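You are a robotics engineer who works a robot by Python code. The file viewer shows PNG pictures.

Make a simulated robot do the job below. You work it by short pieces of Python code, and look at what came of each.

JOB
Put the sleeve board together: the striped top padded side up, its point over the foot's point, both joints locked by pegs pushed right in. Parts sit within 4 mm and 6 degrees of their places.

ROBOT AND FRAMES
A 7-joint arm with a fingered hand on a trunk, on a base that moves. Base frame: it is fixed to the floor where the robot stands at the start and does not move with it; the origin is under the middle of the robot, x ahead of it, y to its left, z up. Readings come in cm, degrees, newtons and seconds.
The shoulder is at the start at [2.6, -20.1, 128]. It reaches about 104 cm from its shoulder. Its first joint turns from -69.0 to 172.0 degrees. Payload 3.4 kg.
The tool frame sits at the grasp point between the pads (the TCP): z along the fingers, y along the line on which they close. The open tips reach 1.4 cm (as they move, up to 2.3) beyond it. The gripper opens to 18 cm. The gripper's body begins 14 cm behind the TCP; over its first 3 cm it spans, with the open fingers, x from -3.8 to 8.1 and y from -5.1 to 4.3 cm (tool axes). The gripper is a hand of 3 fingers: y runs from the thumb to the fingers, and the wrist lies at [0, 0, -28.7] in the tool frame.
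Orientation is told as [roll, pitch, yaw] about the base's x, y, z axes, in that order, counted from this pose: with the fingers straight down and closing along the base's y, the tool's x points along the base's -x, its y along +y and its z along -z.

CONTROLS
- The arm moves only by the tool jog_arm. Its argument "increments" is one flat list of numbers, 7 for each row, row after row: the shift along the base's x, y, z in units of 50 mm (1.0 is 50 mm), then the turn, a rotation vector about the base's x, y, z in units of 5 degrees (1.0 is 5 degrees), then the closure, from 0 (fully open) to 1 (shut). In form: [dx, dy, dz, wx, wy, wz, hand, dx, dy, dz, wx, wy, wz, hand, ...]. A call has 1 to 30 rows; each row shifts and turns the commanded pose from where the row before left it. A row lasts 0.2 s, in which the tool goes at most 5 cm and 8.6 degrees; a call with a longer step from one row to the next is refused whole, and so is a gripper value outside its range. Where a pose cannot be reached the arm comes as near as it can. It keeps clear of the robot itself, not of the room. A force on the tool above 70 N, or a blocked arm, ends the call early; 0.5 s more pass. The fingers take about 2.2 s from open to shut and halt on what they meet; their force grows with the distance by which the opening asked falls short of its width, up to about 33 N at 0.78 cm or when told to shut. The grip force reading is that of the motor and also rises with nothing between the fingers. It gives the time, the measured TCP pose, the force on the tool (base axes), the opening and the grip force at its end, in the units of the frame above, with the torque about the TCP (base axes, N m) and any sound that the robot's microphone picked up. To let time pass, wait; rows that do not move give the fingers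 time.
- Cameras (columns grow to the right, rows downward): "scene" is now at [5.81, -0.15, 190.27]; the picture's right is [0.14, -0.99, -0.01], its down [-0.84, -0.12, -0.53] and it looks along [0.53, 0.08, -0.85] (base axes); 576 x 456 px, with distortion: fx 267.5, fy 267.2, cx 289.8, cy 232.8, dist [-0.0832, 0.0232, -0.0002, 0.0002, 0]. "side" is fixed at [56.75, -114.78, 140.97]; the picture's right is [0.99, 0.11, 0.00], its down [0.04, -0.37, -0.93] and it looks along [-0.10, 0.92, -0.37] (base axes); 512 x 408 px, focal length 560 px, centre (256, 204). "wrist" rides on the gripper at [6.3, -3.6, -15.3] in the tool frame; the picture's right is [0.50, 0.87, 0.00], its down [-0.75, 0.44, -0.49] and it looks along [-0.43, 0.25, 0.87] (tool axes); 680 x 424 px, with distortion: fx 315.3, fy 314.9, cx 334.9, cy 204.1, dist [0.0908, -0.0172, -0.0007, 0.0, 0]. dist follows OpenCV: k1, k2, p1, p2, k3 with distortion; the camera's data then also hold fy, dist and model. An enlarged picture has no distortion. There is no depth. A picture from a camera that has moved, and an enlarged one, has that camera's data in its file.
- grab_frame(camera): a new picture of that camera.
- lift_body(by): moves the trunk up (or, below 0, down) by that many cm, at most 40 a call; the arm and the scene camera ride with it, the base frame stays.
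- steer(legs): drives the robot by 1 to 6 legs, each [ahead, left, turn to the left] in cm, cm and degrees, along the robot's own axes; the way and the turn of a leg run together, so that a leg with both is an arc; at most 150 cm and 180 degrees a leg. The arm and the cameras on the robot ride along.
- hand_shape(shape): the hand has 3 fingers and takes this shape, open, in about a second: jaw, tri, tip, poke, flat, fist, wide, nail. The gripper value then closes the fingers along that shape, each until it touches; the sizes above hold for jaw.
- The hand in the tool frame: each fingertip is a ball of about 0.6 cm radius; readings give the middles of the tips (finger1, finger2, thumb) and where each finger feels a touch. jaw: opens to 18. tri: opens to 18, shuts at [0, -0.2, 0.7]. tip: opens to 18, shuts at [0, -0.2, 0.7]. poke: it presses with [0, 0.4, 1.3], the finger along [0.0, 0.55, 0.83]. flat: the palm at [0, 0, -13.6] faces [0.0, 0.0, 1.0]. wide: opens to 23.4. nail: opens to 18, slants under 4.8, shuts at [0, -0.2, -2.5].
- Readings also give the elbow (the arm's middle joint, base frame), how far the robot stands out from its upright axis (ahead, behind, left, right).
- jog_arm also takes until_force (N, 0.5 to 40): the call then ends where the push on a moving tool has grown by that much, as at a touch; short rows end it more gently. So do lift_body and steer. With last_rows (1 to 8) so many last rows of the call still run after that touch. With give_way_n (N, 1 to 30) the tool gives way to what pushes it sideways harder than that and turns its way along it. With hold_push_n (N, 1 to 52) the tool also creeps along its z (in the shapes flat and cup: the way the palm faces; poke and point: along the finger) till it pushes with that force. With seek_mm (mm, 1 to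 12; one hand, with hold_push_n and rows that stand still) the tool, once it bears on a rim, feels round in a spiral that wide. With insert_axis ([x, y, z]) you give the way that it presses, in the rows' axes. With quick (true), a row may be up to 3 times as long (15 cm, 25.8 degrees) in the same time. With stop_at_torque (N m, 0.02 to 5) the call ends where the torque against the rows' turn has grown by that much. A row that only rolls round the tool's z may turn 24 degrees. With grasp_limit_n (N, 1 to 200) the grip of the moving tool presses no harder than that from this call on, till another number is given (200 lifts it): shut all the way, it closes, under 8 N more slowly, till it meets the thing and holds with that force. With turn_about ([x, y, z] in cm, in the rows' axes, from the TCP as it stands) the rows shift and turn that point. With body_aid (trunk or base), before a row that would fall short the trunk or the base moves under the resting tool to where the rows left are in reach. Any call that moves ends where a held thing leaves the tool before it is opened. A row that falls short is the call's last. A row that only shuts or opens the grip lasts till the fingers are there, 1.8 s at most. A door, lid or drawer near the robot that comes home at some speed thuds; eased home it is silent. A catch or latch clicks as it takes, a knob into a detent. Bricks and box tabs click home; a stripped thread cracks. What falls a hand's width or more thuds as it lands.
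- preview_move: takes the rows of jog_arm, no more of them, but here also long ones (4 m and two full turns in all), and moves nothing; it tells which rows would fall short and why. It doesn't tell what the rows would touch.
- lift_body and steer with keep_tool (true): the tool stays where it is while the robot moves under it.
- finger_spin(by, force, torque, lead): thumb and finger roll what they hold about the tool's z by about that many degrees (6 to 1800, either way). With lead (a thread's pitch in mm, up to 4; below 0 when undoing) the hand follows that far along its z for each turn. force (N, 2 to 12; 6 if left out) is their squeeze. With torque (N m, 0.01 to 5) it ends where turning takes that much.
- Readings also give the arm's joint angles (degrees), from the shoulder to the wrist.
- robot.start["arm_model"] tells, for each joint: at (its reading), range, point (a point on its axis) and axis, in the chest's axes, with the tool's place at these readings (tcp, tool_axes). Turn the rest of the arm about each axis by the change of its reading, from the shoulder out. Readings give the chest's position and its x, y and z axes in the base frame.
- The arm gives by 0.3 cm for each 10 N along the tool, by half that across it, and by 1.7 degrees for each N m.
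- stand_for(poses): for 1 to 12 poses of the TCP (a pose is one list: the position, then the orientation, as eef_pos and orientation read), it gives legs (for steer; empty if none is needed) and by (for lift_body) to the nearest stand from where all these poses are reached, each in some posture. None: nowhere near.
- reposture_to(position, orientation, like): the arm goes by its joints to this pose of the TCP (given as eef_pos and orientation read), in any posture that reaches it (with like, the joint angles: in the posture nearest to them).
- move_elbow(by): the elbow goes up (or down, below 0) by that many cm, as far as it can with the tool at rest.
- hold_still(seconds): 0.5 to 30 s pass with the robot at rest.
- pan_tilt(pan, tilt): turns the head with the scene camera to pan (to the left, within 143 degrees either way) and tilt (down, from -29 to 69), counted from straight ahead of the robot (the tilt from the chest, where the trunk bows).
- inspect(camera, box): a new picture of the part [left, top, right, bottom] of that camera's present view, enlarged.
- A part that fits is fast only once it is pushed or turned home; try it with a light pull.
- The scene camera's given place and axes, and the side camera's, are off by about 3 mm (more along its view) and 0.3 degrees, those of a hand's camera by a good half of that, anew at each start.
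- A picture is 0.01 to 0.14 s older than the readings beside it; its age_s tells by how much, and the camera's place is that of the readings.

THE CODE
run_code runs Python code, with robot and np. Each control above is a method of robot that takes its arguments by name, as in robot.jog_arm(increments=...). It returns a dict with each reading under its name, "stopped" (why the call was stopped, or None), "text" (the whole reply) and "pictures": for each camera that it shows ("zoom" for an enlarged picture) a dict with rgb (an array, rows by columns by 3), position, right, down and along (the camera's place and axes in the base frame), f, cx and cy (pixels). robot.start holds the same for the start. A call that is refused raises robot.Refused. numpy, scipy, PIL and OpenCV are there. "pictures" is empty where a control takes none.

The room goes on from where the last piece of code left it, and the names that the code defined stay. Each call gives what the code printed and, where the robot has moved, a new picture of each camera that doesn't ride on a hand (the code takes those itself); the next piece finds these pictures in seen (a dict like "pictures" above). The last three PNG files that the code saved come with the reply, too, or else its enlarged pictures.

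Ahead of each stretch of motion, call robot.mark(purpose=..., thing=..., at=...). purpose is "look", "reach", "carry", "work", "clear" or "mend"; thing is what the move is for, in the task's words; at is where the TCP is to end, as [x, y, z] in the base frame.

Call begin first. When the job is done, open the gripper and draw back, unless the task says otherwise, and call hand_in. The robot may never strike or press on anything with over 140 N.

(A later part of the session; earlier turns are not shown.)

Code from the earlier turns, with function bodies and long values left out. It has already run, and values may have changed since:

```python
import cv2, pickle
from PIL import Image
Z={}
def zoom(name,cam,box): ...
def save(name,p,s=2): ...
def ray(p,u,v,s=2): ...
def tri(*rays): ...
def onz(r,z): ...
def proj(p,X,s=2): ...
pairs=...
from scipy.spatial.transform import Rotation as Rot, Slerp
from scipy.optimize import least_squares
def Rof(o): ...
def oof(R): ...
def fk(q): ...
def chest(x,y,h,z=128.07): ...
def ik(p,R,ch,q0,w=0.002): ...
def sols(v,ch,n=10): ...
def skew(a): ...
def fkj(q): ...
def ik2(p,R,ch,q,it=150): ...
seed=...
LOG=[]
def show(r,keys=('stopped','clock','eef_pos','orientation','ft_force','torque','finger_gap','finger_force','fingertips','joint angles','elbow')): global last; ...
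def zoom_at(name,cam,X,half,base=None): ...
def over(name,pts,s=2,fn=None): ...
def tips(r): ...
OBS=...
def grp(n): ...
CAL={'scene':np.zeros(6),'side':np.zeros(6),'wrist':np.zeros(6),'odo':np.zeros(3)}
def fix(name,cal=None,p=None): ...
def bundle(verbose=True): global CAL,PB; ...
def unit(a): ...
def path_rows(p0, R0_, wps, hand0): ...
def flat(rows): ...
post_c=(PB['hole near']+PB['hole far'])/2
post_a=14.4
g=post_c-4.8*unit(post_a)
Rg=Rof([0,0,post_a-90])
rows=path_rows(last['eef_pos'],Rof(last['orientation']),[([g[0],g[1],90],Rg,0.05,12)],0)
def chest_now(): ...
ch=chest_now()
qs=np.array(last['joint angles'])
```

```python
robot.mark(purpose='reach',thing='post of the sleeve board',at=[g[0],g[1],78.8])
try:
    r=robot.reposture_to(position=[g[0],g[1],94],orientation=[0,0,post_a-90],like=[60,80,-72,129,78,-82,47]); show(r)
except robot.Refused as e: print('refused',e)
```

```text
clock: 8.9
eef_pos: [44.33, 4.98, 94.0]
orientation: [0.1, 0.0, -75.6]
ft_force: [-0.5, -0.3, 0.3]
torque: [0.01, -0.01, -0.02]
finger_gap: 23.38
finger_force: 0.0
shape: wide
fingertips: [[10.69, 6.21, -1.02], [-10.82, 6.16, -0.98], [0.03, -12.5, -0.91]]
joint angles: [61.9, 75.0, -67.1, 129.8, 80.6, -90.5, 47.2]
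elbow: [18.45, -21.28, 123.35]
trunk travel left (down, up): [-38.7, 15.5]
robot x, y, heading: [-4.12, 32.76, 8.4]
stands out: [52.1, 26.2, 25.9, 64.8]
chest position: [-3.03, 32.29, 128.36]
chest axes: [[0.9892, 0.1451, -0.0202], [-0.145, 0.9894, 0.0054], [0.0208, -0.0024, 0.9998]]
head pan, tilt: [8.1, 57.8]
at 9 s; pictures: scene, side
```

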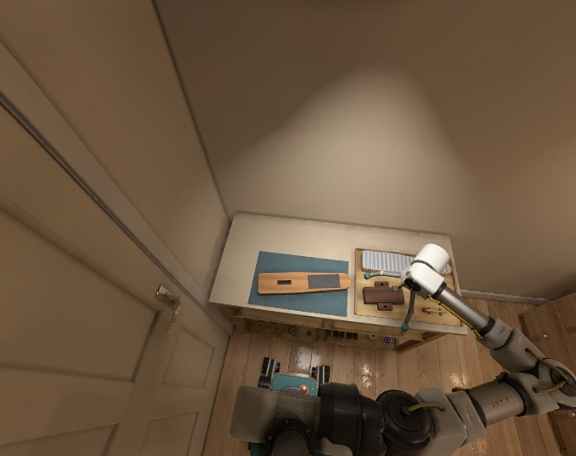

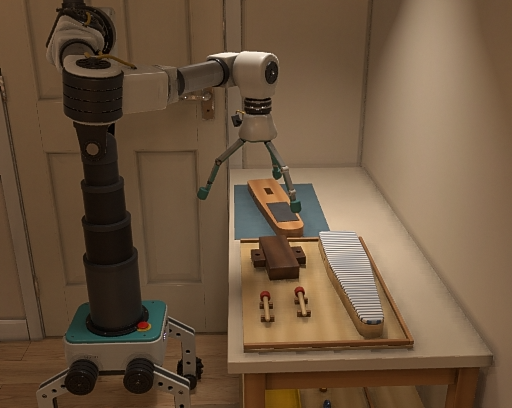

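```python
def zoom_ray(name,cam,X,half):
    b=robot.grab_frame(camera=cam)['pictures'][cam]
    return zoom_at(name,cam,X,half,b)
def overc(name,pts,s=2,fn=None,lines=None):
    p=fix(name); im=cv2.resize(p['rgb'],None,fx=s,fy=s,interpolation=cv2.INTER_CUBIC)
    for X in pts:
        if (np.array(X)-p['position'])@p['along']<1: continue
        u,v=proj(p,X,s)[0]
        if abs(u)<5000 and abs(v)<5000: cv2.drawMarker(im,(int(round(u-.5)),int(round(v-.5))),(0,255,0),cv2.MARKER_CROSS,9,1)
    for a,b in (lines or []):
        uv=proj(p,np.linspace(a,b,12),s)-.5
        if np.abs(uv).max()<20000: cv2.polylines(im,[np.round(uv*16).astype(np.int32)],False,(0,255,255),1,cv2.LINE_AA,4)
    Image.fromarray(im).save((fn or name)+'.png')
w=robot.grab_frame(camera='wrist')['pictures']['wrist']; Z['w2']=w
zoom_at('w2_post','wrist',[52,6,79],120,w)
zoom_at('w2_peg','wrist',[52,-15,78],70,w)
for n in ('w2','w2_post','w2_peg'): overc(n,PB.values())
```

```text
at 9 s; pictures: w2.png, w2_post.png, w2_peg.png
```

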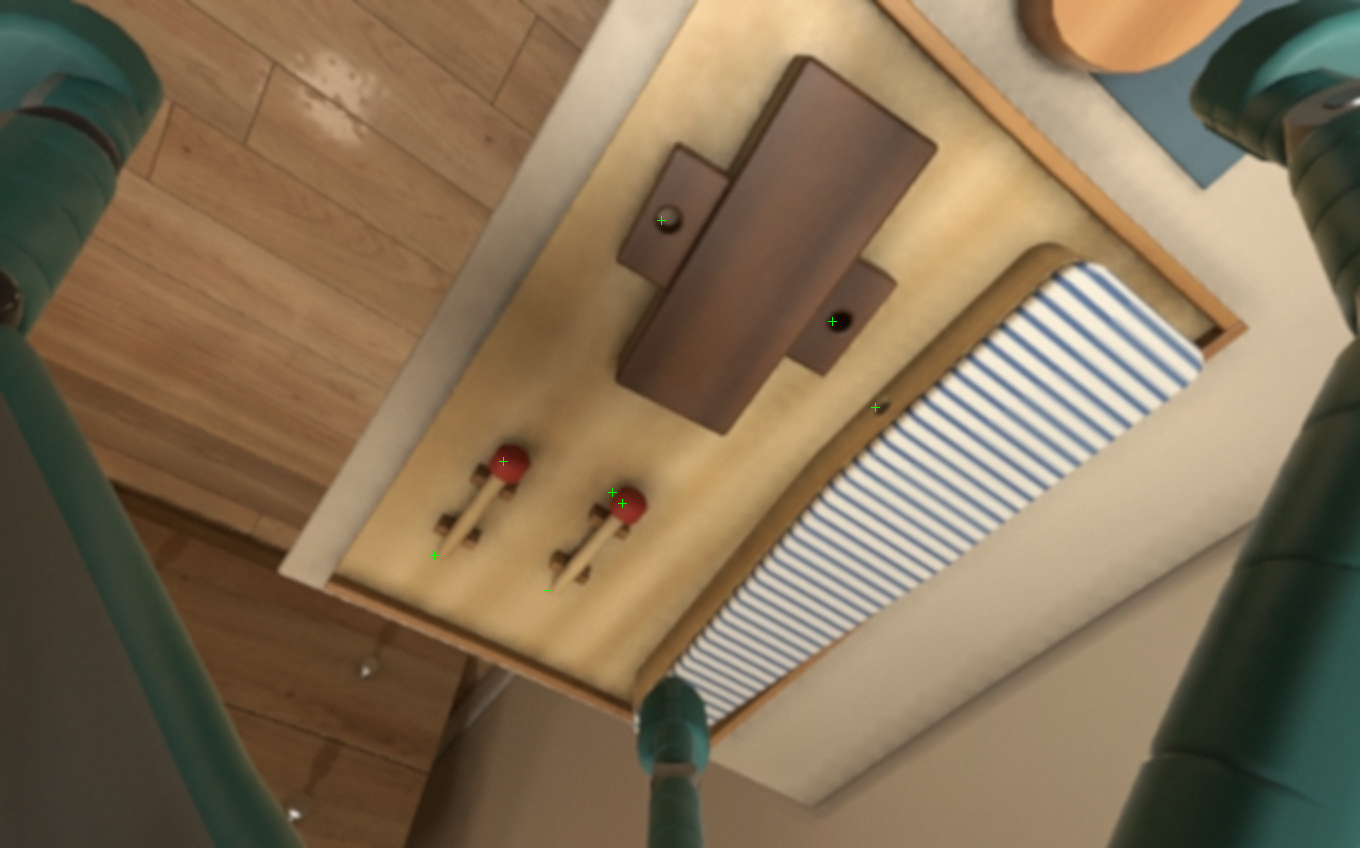

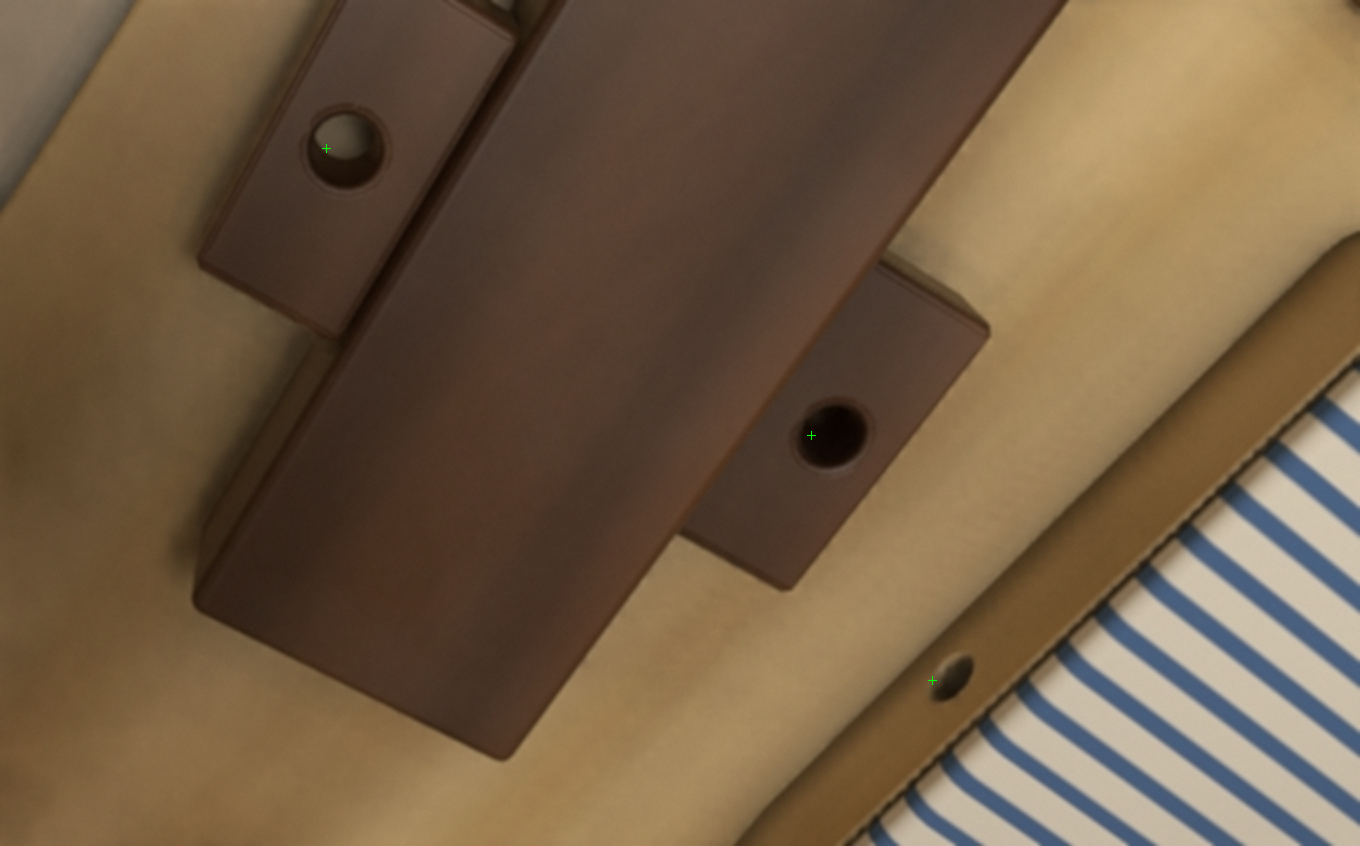

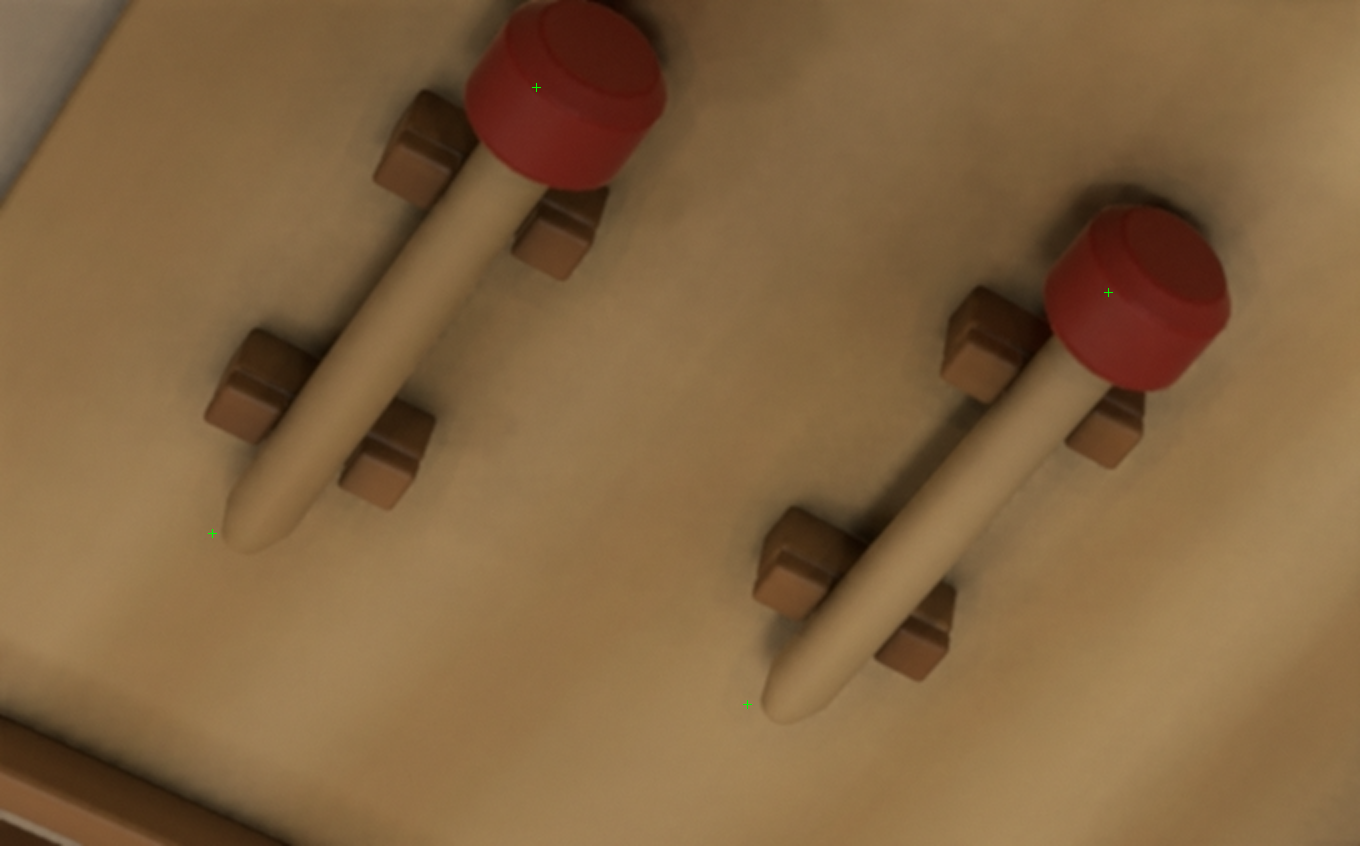

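```python
OBS+=[('hole near','w2_post',346,149),('hole far','w2_post',832,435),('top hole','w2_post',952,677),('pegF head','w2_peg',1138,297),('pegN head','w2_peg',566,92)]
bundle()
p=fix('w2_post')
for nm,uv,z in [('near',(346,149),79.37),('far',(832,435),79.37)]: print(nm,onz(ray(p,*uv),z))
```

```text
{'scene': array([-0.01,  0.04,  0.42,  0.04,  0.01,  0.32]), 'side': array([ 0.14,  0.1 ,  0.12, -0.01,  0.16,  0.3 ]), 'wrist': array([-0.16,  0.21, -0.01, -0.13,  0.19, -0.  ]), 'odo': array([-0.03, -0.03,  0.04])}
rms 0.4765859071804013
foot hole  [38.85 47.72 77.46] [0.11 0.14 0.29]
hole far   [54.16  7.39 79.3 ] [0.06 0.05 0.26]
hole near  [44.46  4.91 79.3 ] [0.04 0.05 0.26]
in hole    [44.43 49.5  77.45] [0.12 0.15 0.29]
mort FL    [43.5  52.36 78.94] [0.12 0.16 0.29]
mort FR    [45.33 46.56 78.95] [0.11 0.14 0.29]
mort NL    [41.52 51.75 78.93] [0.12 0.16 0.29]
mort NR    [43.36 45.93 78.95] [0.11 0.14 0.29]
pegF head  [55.06 -9.43 78.1 ] [0.05 0.06 0.25]
pegF tip   [ 56.36 -18.34  78.1 ] [0.06 0.07 0.25]
pegN head  [ 47.85 -12.01  78.1 ] [0.04 0.06 0.25]
pegN tip   [ 49.17 -20.89  78.1 ] [0.06 0.08 0.25]
plate FL   [49.6  40.06 79.23] [0.1  0.12 0.28]
plate FR   [53.82 26.75 79.23] [0.08 0.09 0.28]
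plate NL   [43.61 38.15 79.23] [0.09 0.12 0.28]
plate NR   [47.81 24.85 79.24] [0.07 0.08 0.28]
top hole   [60.48  5.77 78.3 ] [0.07 0.06 0.27]
[]
near [44.43  4.9  79.37]
far [54.11  7.4  79.37]
at 9 s; pictures: none, as the robot has not moved
```

```python
HAND=0.0
def brief(r):
    global last
    last=r; LOG.append({k:v for k,v in r.items() if k!='pictures'})
    print(' | '.join(l for l in r['text'].split('\n') if not l.startswith(('trunk','robot x','stands','chest','head pan','shape'))))
def ease(n):
    t=np.arange(n+1)/n
    return t*t*(3-2*t)*0.6+0.4*t
def go(p,R=None,hand=None,n=5,tail=0,smooth=True,preview=False,**kw):
    global HAND
    p0=np.array(last['eef_pos']);Ra=Rof(last['orientation'])
    R=Ra if R is None else R; h1=HAND if hand is None else hand
    s=ease(n) if smooth else np.arange(n+1)/n
    rv=np.degrees(Rot.from_matrix(R@Ra.T).as_rotvec()); d=np.array(p,float)-p0
    rows=[list(d*(s[i+1]-s[i])/5)+list(rv*(s[i+1]-s[i])/5)+[HAND+(h1-HAND)*(i+1)/n] for i in range(n)]+[[0]*6+[h1]]*tail
    if preview: print(robot.preview_move(increments=flat(rows))['text']); return
    r=robot.jog_arm(increments=flat(rows),**kw); HAND=h1; brief(r); return r
def rel(d,hand=None,n=1,tail=0,rv=(0,0,0),**kw):
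    global HAND
    h1=HAND if hand is None else hand
    rows=[list(np.array(d,float)/n/5)+list(np.array(rv,float)/n/5)+[HAND+(h1-HAND)*(i+1)/n] for i in range(n)]+[[0]*6+[h1]]*tail
    r=robot.jog_arm(increments=flat(rows),**kw); HAND=h1; brief(r); return r
post_c=(PB['hole near']+PB['hole far'])/2; g=post_c-4.8*unit(post_a)
robot.mark(purpose='reach',thing='post of the sleeve board',at=[g[0],g[1],78.8])
go([g[0],g[1],81.5],Rg,hand=0.07,n=6)
print(tips(last))
w=robot.grab_frame(camera='wrist')['pictures']['wrist']; Z['w3']=w
zoom_at('w3_post','wrist',[51,6,79],190,w)
zoom_at('d3','side',[47,6,81],60)
overc('w3_post',PB.values()); overc('d3',tips(last))
```

```text
clock: 10.6 | eef_pos: [44.67, 5.06, 81.41] | orientation: [-0.2, 0.1, -75.6] | ft_force: [0.7, -0.2, -0.3] | torque: [-0.02, 0.05, -0.01] | finger_gap: 21.88 | finger_force: 0.1 | fingertips: [[9.89, 5.72, -0.47], [-10.0, 5.69, -0.48], [0.01, -11.46, -0.45]] | joint angles: [53.4, 71.0, -76.6, 122.4, 67.6, -77.9, 46.3] | elbow: [19.19, -19.96, 119.0] | joints allow a turn about the tool's z of: [130.0, -220.0]
[[47.75 16.06 81.88]
 [52.67 -3.21 81.85]
 [33.57  2.22 81.9 ]]
at 11 s; pictures: scene, side, w3_post.png, d3.png
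```

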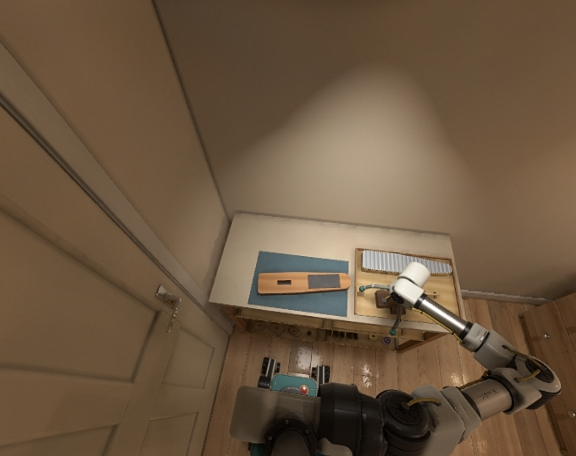

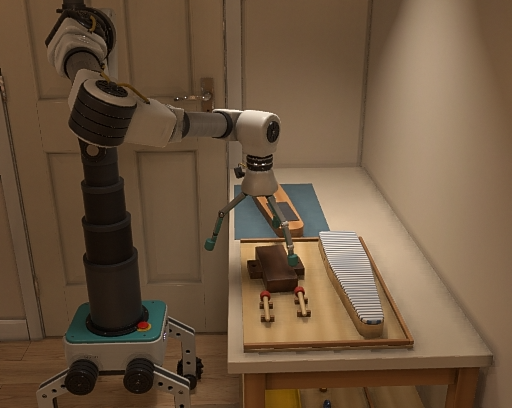

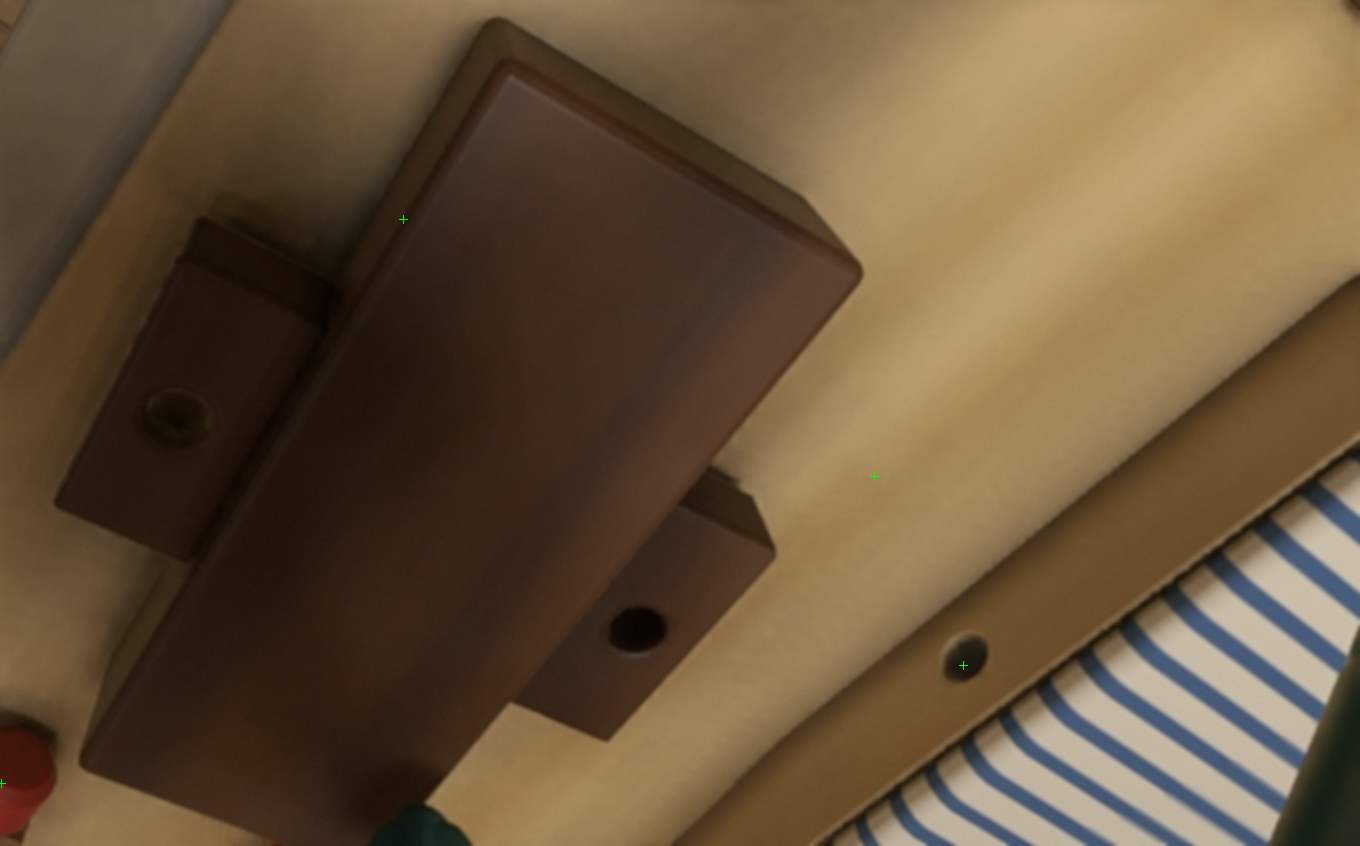

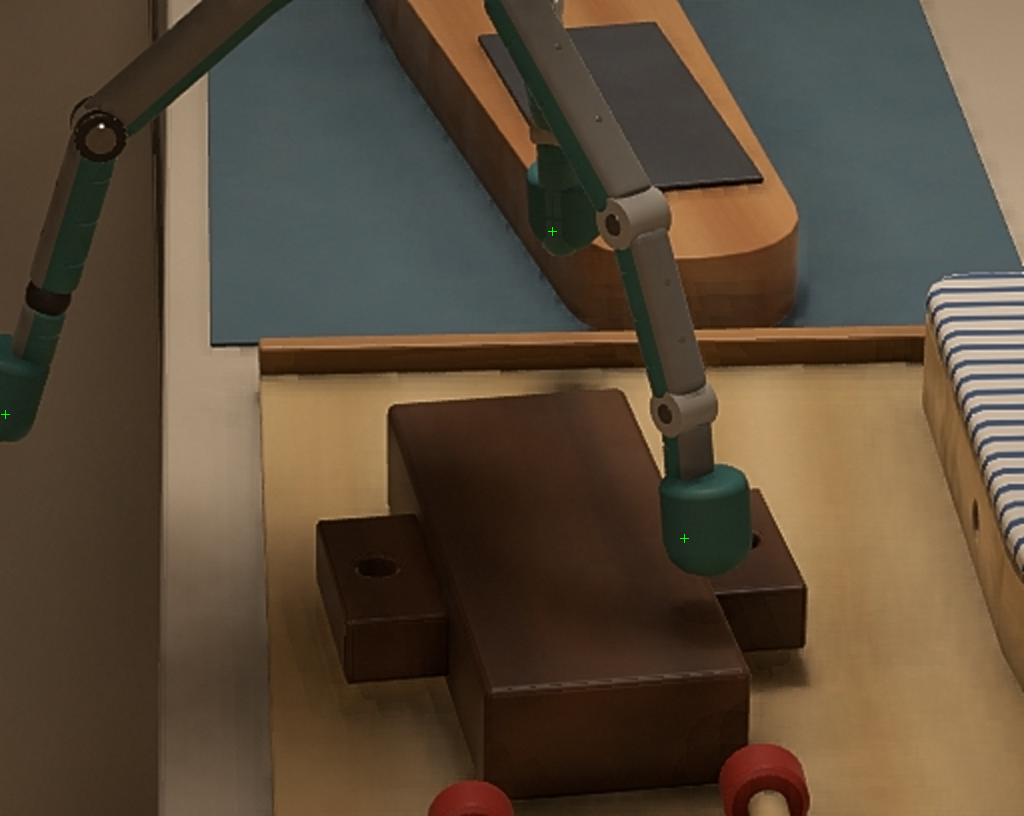

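```python
p=fix('w3_post')
hn=onz(ray(p,176,416),79.3); hf=onz(ray(p,638,629),79.3); print(hn,hf,np.linalg.norm(hf-hn),np.degrees(np.arctan2(*(hf-hn)[1::-1])))
print('side',onz(ray(fix('d3'),377,567),79.3), tri(ray(p,176,416),ray(fix('d3'),377,567)))
print('top hole',tri(ray(p,965,657),ray(fix('d3'),976,515)))
zoom_at('s3_all','scene',[48,20,78],115)
zoom_at('d3_all','side',[52,0,78],110)
overc('s3_all',PB.values()); overc('d3_all',PB.values()); overc('w3',PB.values())
```

```text
[44.16 -0.59 79.3 ] [53.86  1.96 79.3 ] 10.037992690174596 14.747687570593303
side [44.26 -0.82 79.3 ] (array([44.21, -0.65, 79.2 ]), [0.03, 0.03])
top hole (array([60.48,  5.9 , 78.18]), [0.03, 0.03])
at 11 s; pictures: s3_all.png, d3_all.png, w3.png
```

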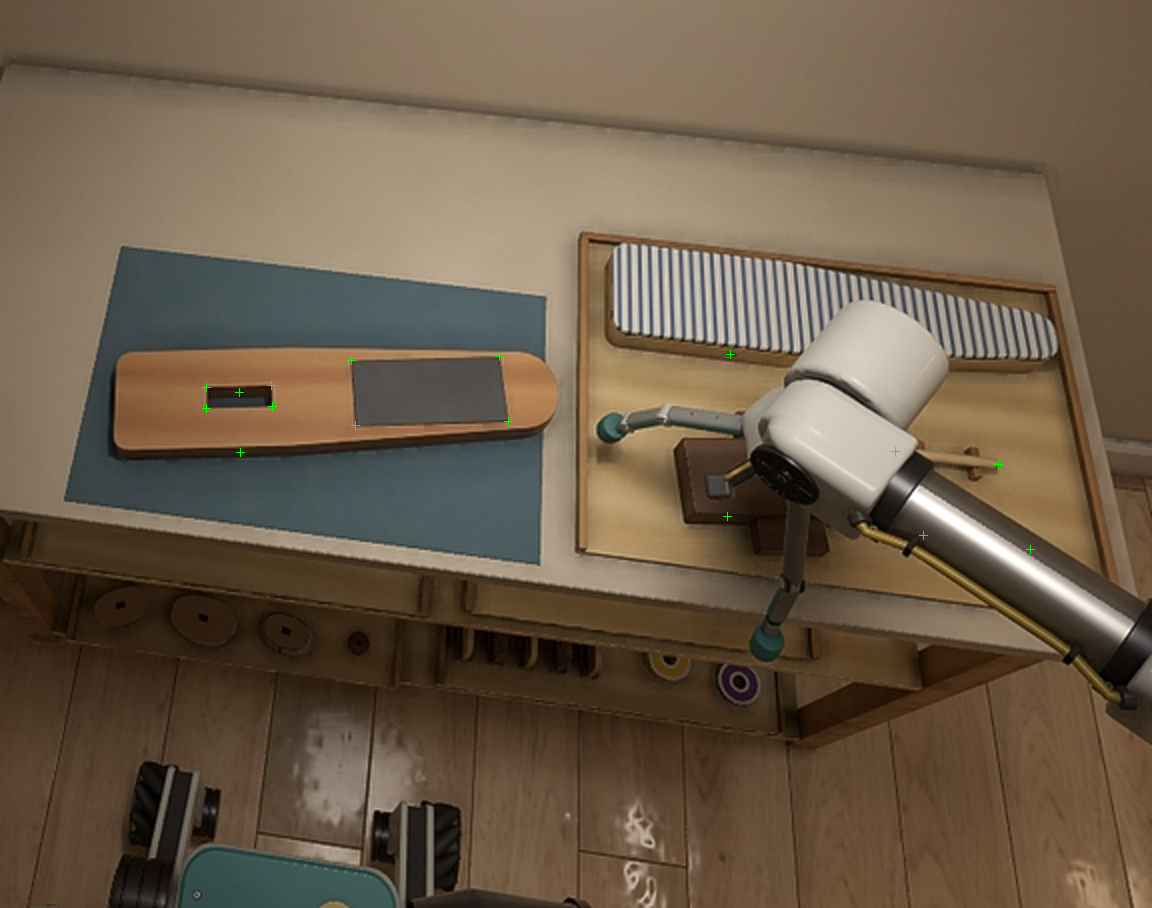

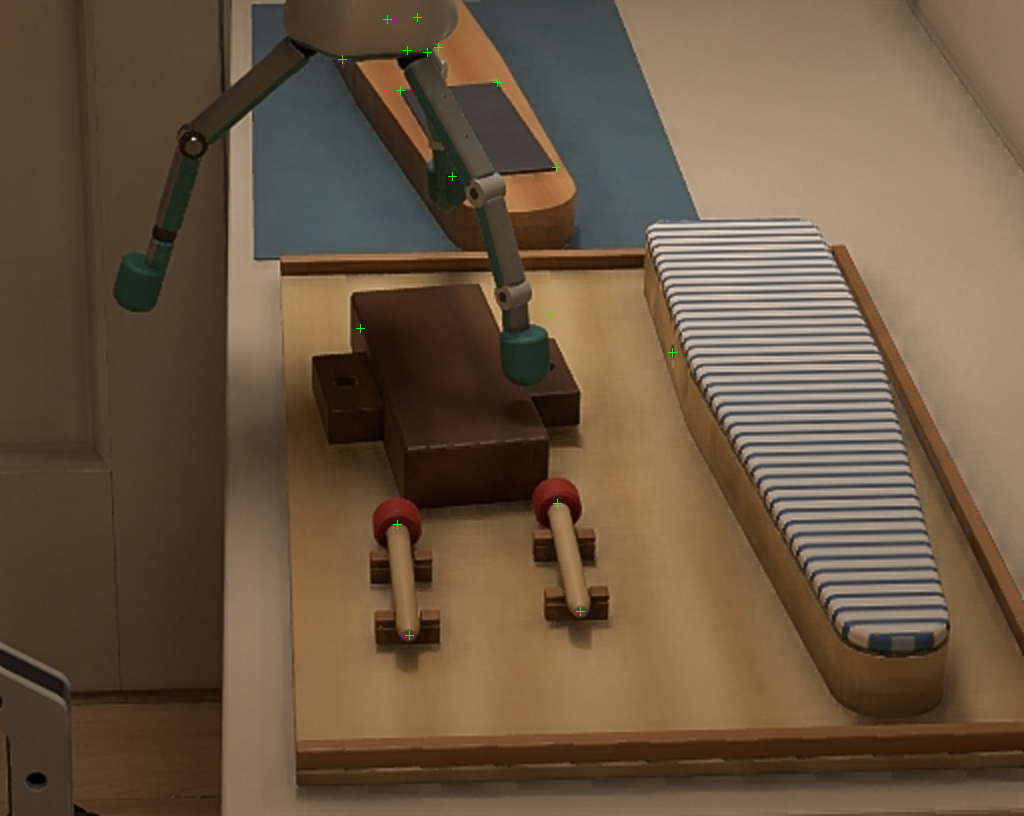

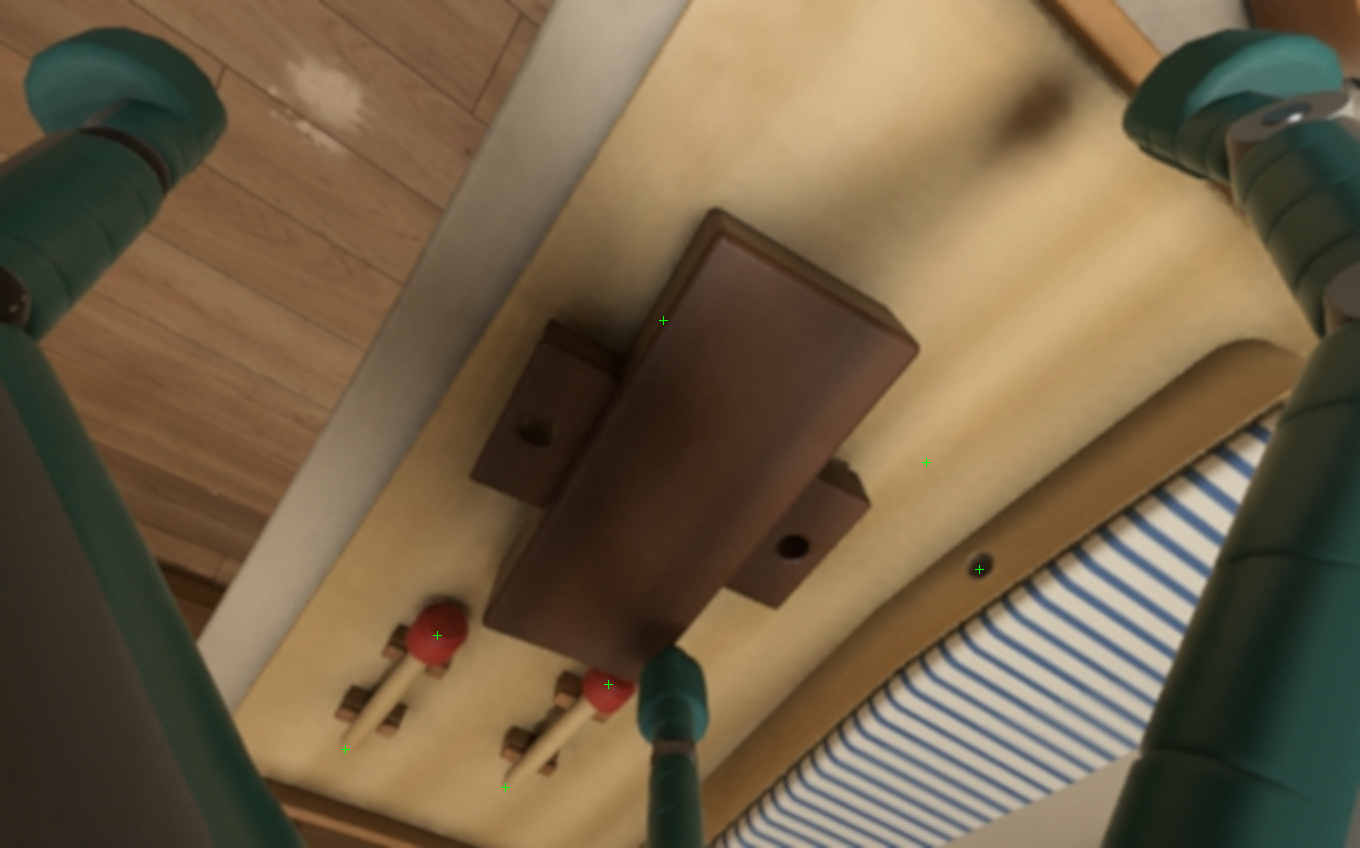

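```python
OBS+=[('top hole','w3_post',965,657),('top hole','d3',976,515),('hole near2','w3_post',176,416),('hole near2','d3',377,567),('pegN head','w3',437,633),('pegF head','w3',607,685)]
OBS=[o for o in OBS if not(o[0]=='pegF head' and o[1]=='w3')]
bundle()
p=fix('w3_post'); zt=PB['hole far'][2]
hn=onz(ray(p,176,416),zt); hf=onz(ray(p,638,629),zt); post_c=(hn+hf)/2; post_a=np.degrees(np.arctan2(*(hf-hn)[1::-1])); print(post_c,post_a,np.linalg.norm(hf-hn))
g=post_c-5.05*unit(post_a); Rg=Rof([0,0,post_a-90])
robot.mark(purpose='reach',thing='post of the sleeve board',at=[g[0],g[1],78.7])
go([g[0],g[1],81.0],Rg,n=4)
w=robot.grab_frame(camera='wrist')['pictures']['wrist']; Z['w4']=w
overc('w4',[hn,hf]+list(tips(last)))
```

```text
{'scene': array([-0.06,  0.04,  0.33,  0.02, -0.  ,  0.29]), 'side': array([ 0.15,  0.1 , -0.14, -0.05,  0.16,  0.32]), 'wrist': array([-0.19,  0.28,  0.02,  0.02,  0.22,  0.01]), 'odo': array([-0.02, -0.11,  0.02])}
rms 0.5313745526645803
foot hole  [38.84 47.8  77.28] [0.11 0.13 0.28]
hole far   [54.18  7.38 79.15] [0.05 0.05 0.25]
hole near  [44.46  4.9  79.15] [0.04 0.04 0.25]
hole near2 [44.23 -0.73 79.1 ] [0.05 0.07 0.24]
in hole    [44.43 49.58 77.27] [0.12 0.13 0.28]
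mort FL    [43.5  52.45 78.75] [0.12 0.14 0.28]
mort FR    [45.33 46.64 78.77] [0.11 0.13 0.28]
mort NL    [41.51 51.83 78.75] [0.12 0.14 0.28]
mort NR    [43.36 46.   78.77] [0.11 0.12 0.28]
pegF head  [55.08 -9.47 77.96] [0.05 0.06 0.24]
pegF tip   [ 56.38 -18.39  77.97] [0.06 0.06 0.24]
pegN head  [ 47.85 -12.06  77.96] [0.04 0.06 0.24]
pegN tip   [ 49.18 -20.95  77.96] [0.06 0.07 0.24]
plate FL   [49.61 40.12 79.06] [0.1  0.11 0.27]
plate FR   [53.84 26.79 79.06] [0.08 0.09 0.27]
plate NL   [43.6  38.2  79.06] [0.09 0.1  0.27]
plate NR   [47.82 24.88 79.07] [0.07 0.08 0.27]
top hole   [60.53  5.78 78.12] [0.06 0.06 0.25]
[(('top hole', 'w1_post'), array([0.8, 2. ]))]
[49.08  0.59 79.15] 14.781136691406457 10.107216960322512
clock: 11.9 | eef_pos: [44.23, -0.83, 81.09] | orientation: [-0.1, 0.1, -75.6] | ft_force: [0.3, 0.3, 0.1] | torque: [0.01, 0.01, 0.0] | finger_gap: 21.88 | finger_force: 0.1 | fingertips: [[9.89, 5.72, -0.47], [-10.0, 5.69, -0.48], [0.01, -11.46, -0.45]] | joint angles: [51.5, 77.1, -75.8, 120.6, 69.6, -73.6, 39.2] | elbow: [16.45, -21.89, 121.5] | joints allow a turn about the tool's z of: [130.0, -210.0]
at 12 s; pictures: scene, side, w4.png
```

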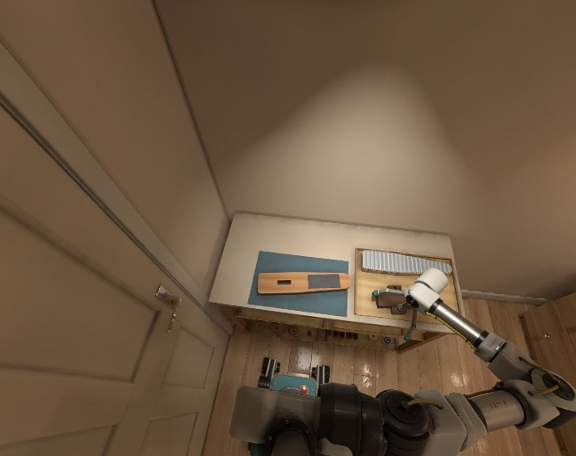

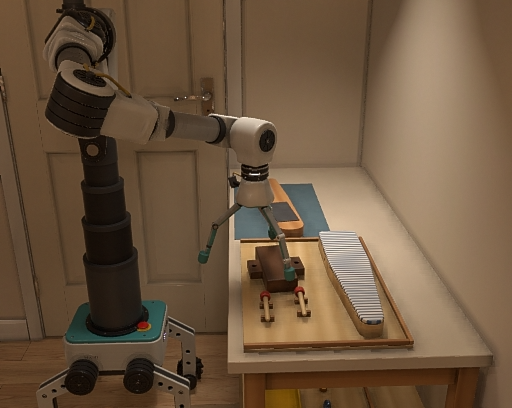

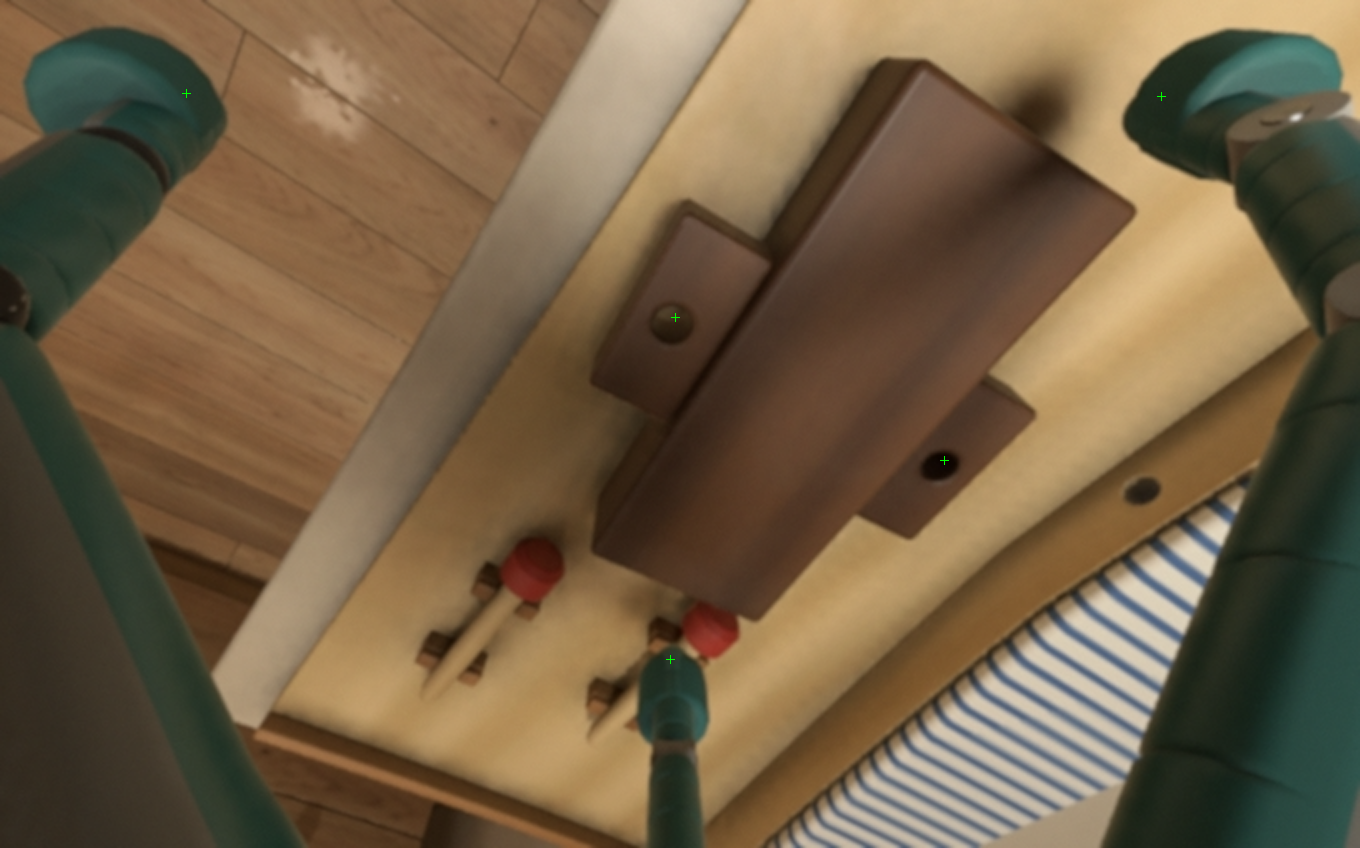

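```python
p=fix('w4'); hn=onz(ray(p,672,324),79.25); hf=onz(ray(p,940,465),79.25); c2=(hn+hf)/2; print(c2,np.linalg.norm(hf-hn),np.degrees(np.arctan2(*(hf-hn)[1::-1])))
g=c2-5.05*unit(post_a)
go([g[0],g[1],78.7],Rg,n=3,until_force=5)
print(tips(last))
zoom_at('d4','side',[47,0,80],55); overc('d4',tips(last))
```

```text
[49.08  0.4  79.25] 10.042135764587307 14.900697164947971
clock: 13.3 | eef_pos: [44.21, -0.85, 78.69] | orientation: [-0.1, -0.1, -75.0] | ft_force: [0.1, -1.3, 0.0] | torque: [0.0, -0.03, 0.0] | finger_gap: 21.88 | finger_force: 0.0 | fingertips: [[9.89, 5.72, -0.47], [-10.0, 5.69, -0.48], [0.01, -11.46, -0.45]] | joint angles: [49.6, 75.7, -76.9, 118.7, 67.0, -71.6, 39.1] | elbow: [16.82, -21.36, 120.21] | joints allow a turn about the tool's z of: [130.0, -210.0]
[[47.18 10.18 79.13]
 [52.29 -9.04 79.18]
 [33.14 -3.81 79.16]]
at 13 s; pictures: scene, side, d4.png
```

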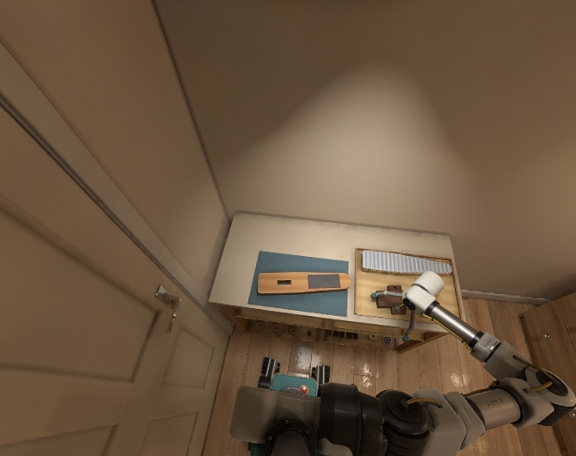

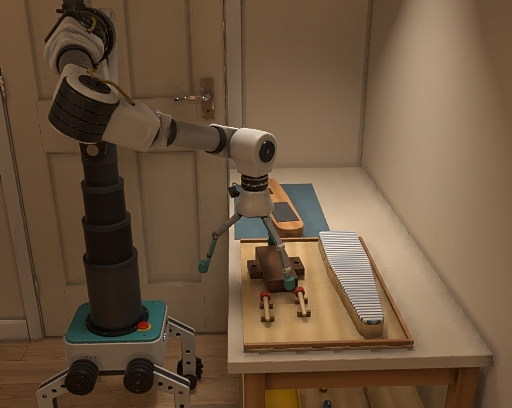

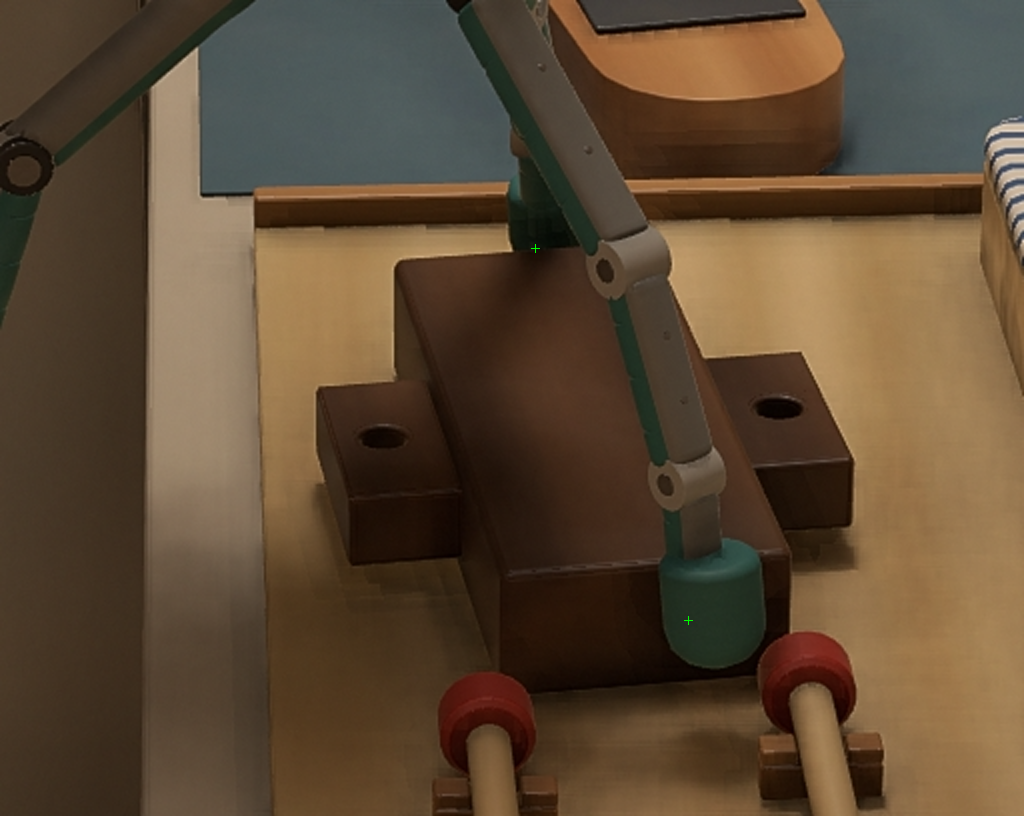

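```python
robot.mark(purpose='reach',thing='post of the sleeve board',at=last['eef_pos'])
rel([0,0,0],hand=0.52,n=5,grasp_limit_n=16)
print(tips(last))
zoom_at('d4','side',[45,0,80],55); overc('d4',tips(last))
```

```text
clock: 30.9 | eef_pos: [44.38, -0.83, 78.81] | orientation: [0.3, -0.4, -74.9] | ft_force: [1.8, -0.3, 1.3] | mean force: [2.08, 0.01, 2.36] | torque: [-0.14, -0.1, 0.03] | finger_gap: 15.87 | finger_force: 15.7 | fingertips: [[9.27, 4.22, 0.3], [-8.5, 3.65, 0.57], [0.0, -5.93, 1.01]] | touch: [[8.75, 4.34, -1.38], [-8.23, 3.79, -1.08], -] | joint angles: [49.6, 75.7, -76.9, 118.8, 66.6, -71.5, 39.2] | elbow: [16.76, -21.37, 120.35] | joints allow a turn about the tool's z of: [130.0, -210.0]
[[46.04  9.22 78.47]
 [50.12 -8.09 78.32]
 [38.66 -2.38 77.77]]
at 31 s; pictures: scene, side, d4.png
```

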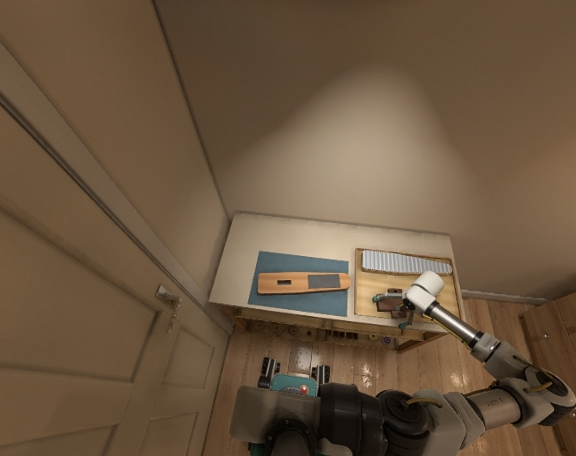

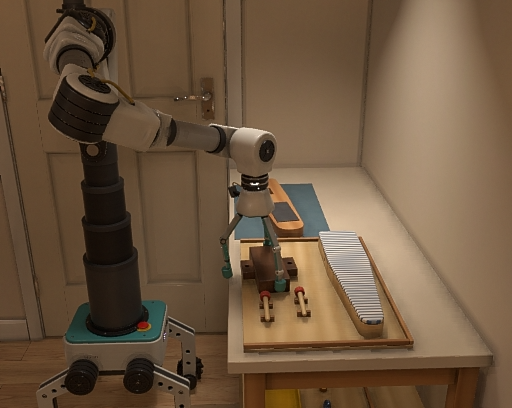

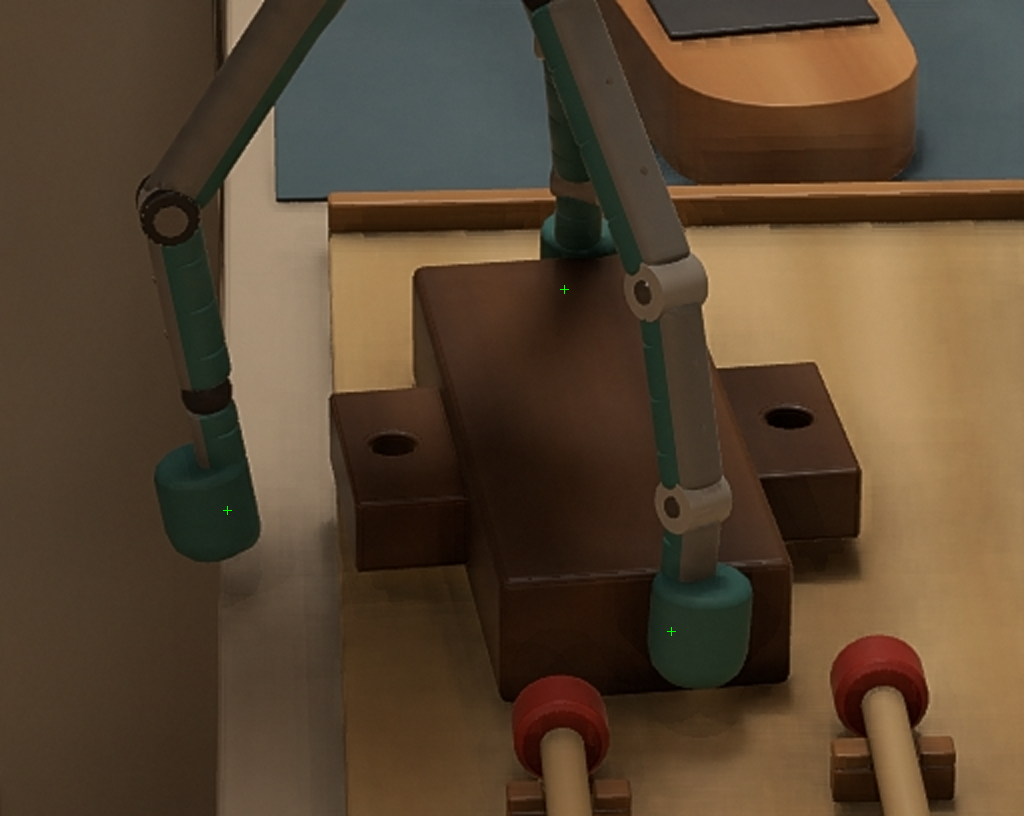

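```python
rel([0,0,0],hand=1.0,n=3,grasp_limit_n=16)
print(tips(last))
zoom_at('d4','side',[45,0,80],55); overc('d4',tips(last))
w=robot.grab_frame(camera='wrist')['pictures']['wrist']; Z['w5']=w
overc('w5',list(tips(last)))
```

```text
clock: 48.2 | eef_pos: [44.37, -0.84, 78.81] | orientation: [0.3, -0.4, -74.9] | ft_force: [2.7, 0.1, 2.6] | mean force: [2.19, -0.08, 2.61] | torque: [-0.11, -0.12, 0.08] | finger_gap: 15.88 | finger_force: 15.7 | fingertips: [[9.27, 4.22, 0.3], [-8.5, 3.65, 0.57], [0.02, -5.96, 1.14]] | touch: [[8.8, 4.3, -1.35], [-8.2, 3.81, -1.0], -] | joint angles: [49.6, 75.8, -76.9, 118.8, 66.6, -71.5, 39.2] | elbow: [16.76, -21.37, 120.35] | joints allow a turn about the tool's z of: [130.0, -210.0]
[[46.03  9.21 78.47]
 [50.11 -8.1  78.32]
 [38.62 -2.38 77.64]]
at 49 s; pictures: scene, side, d4.png, w5.png
```

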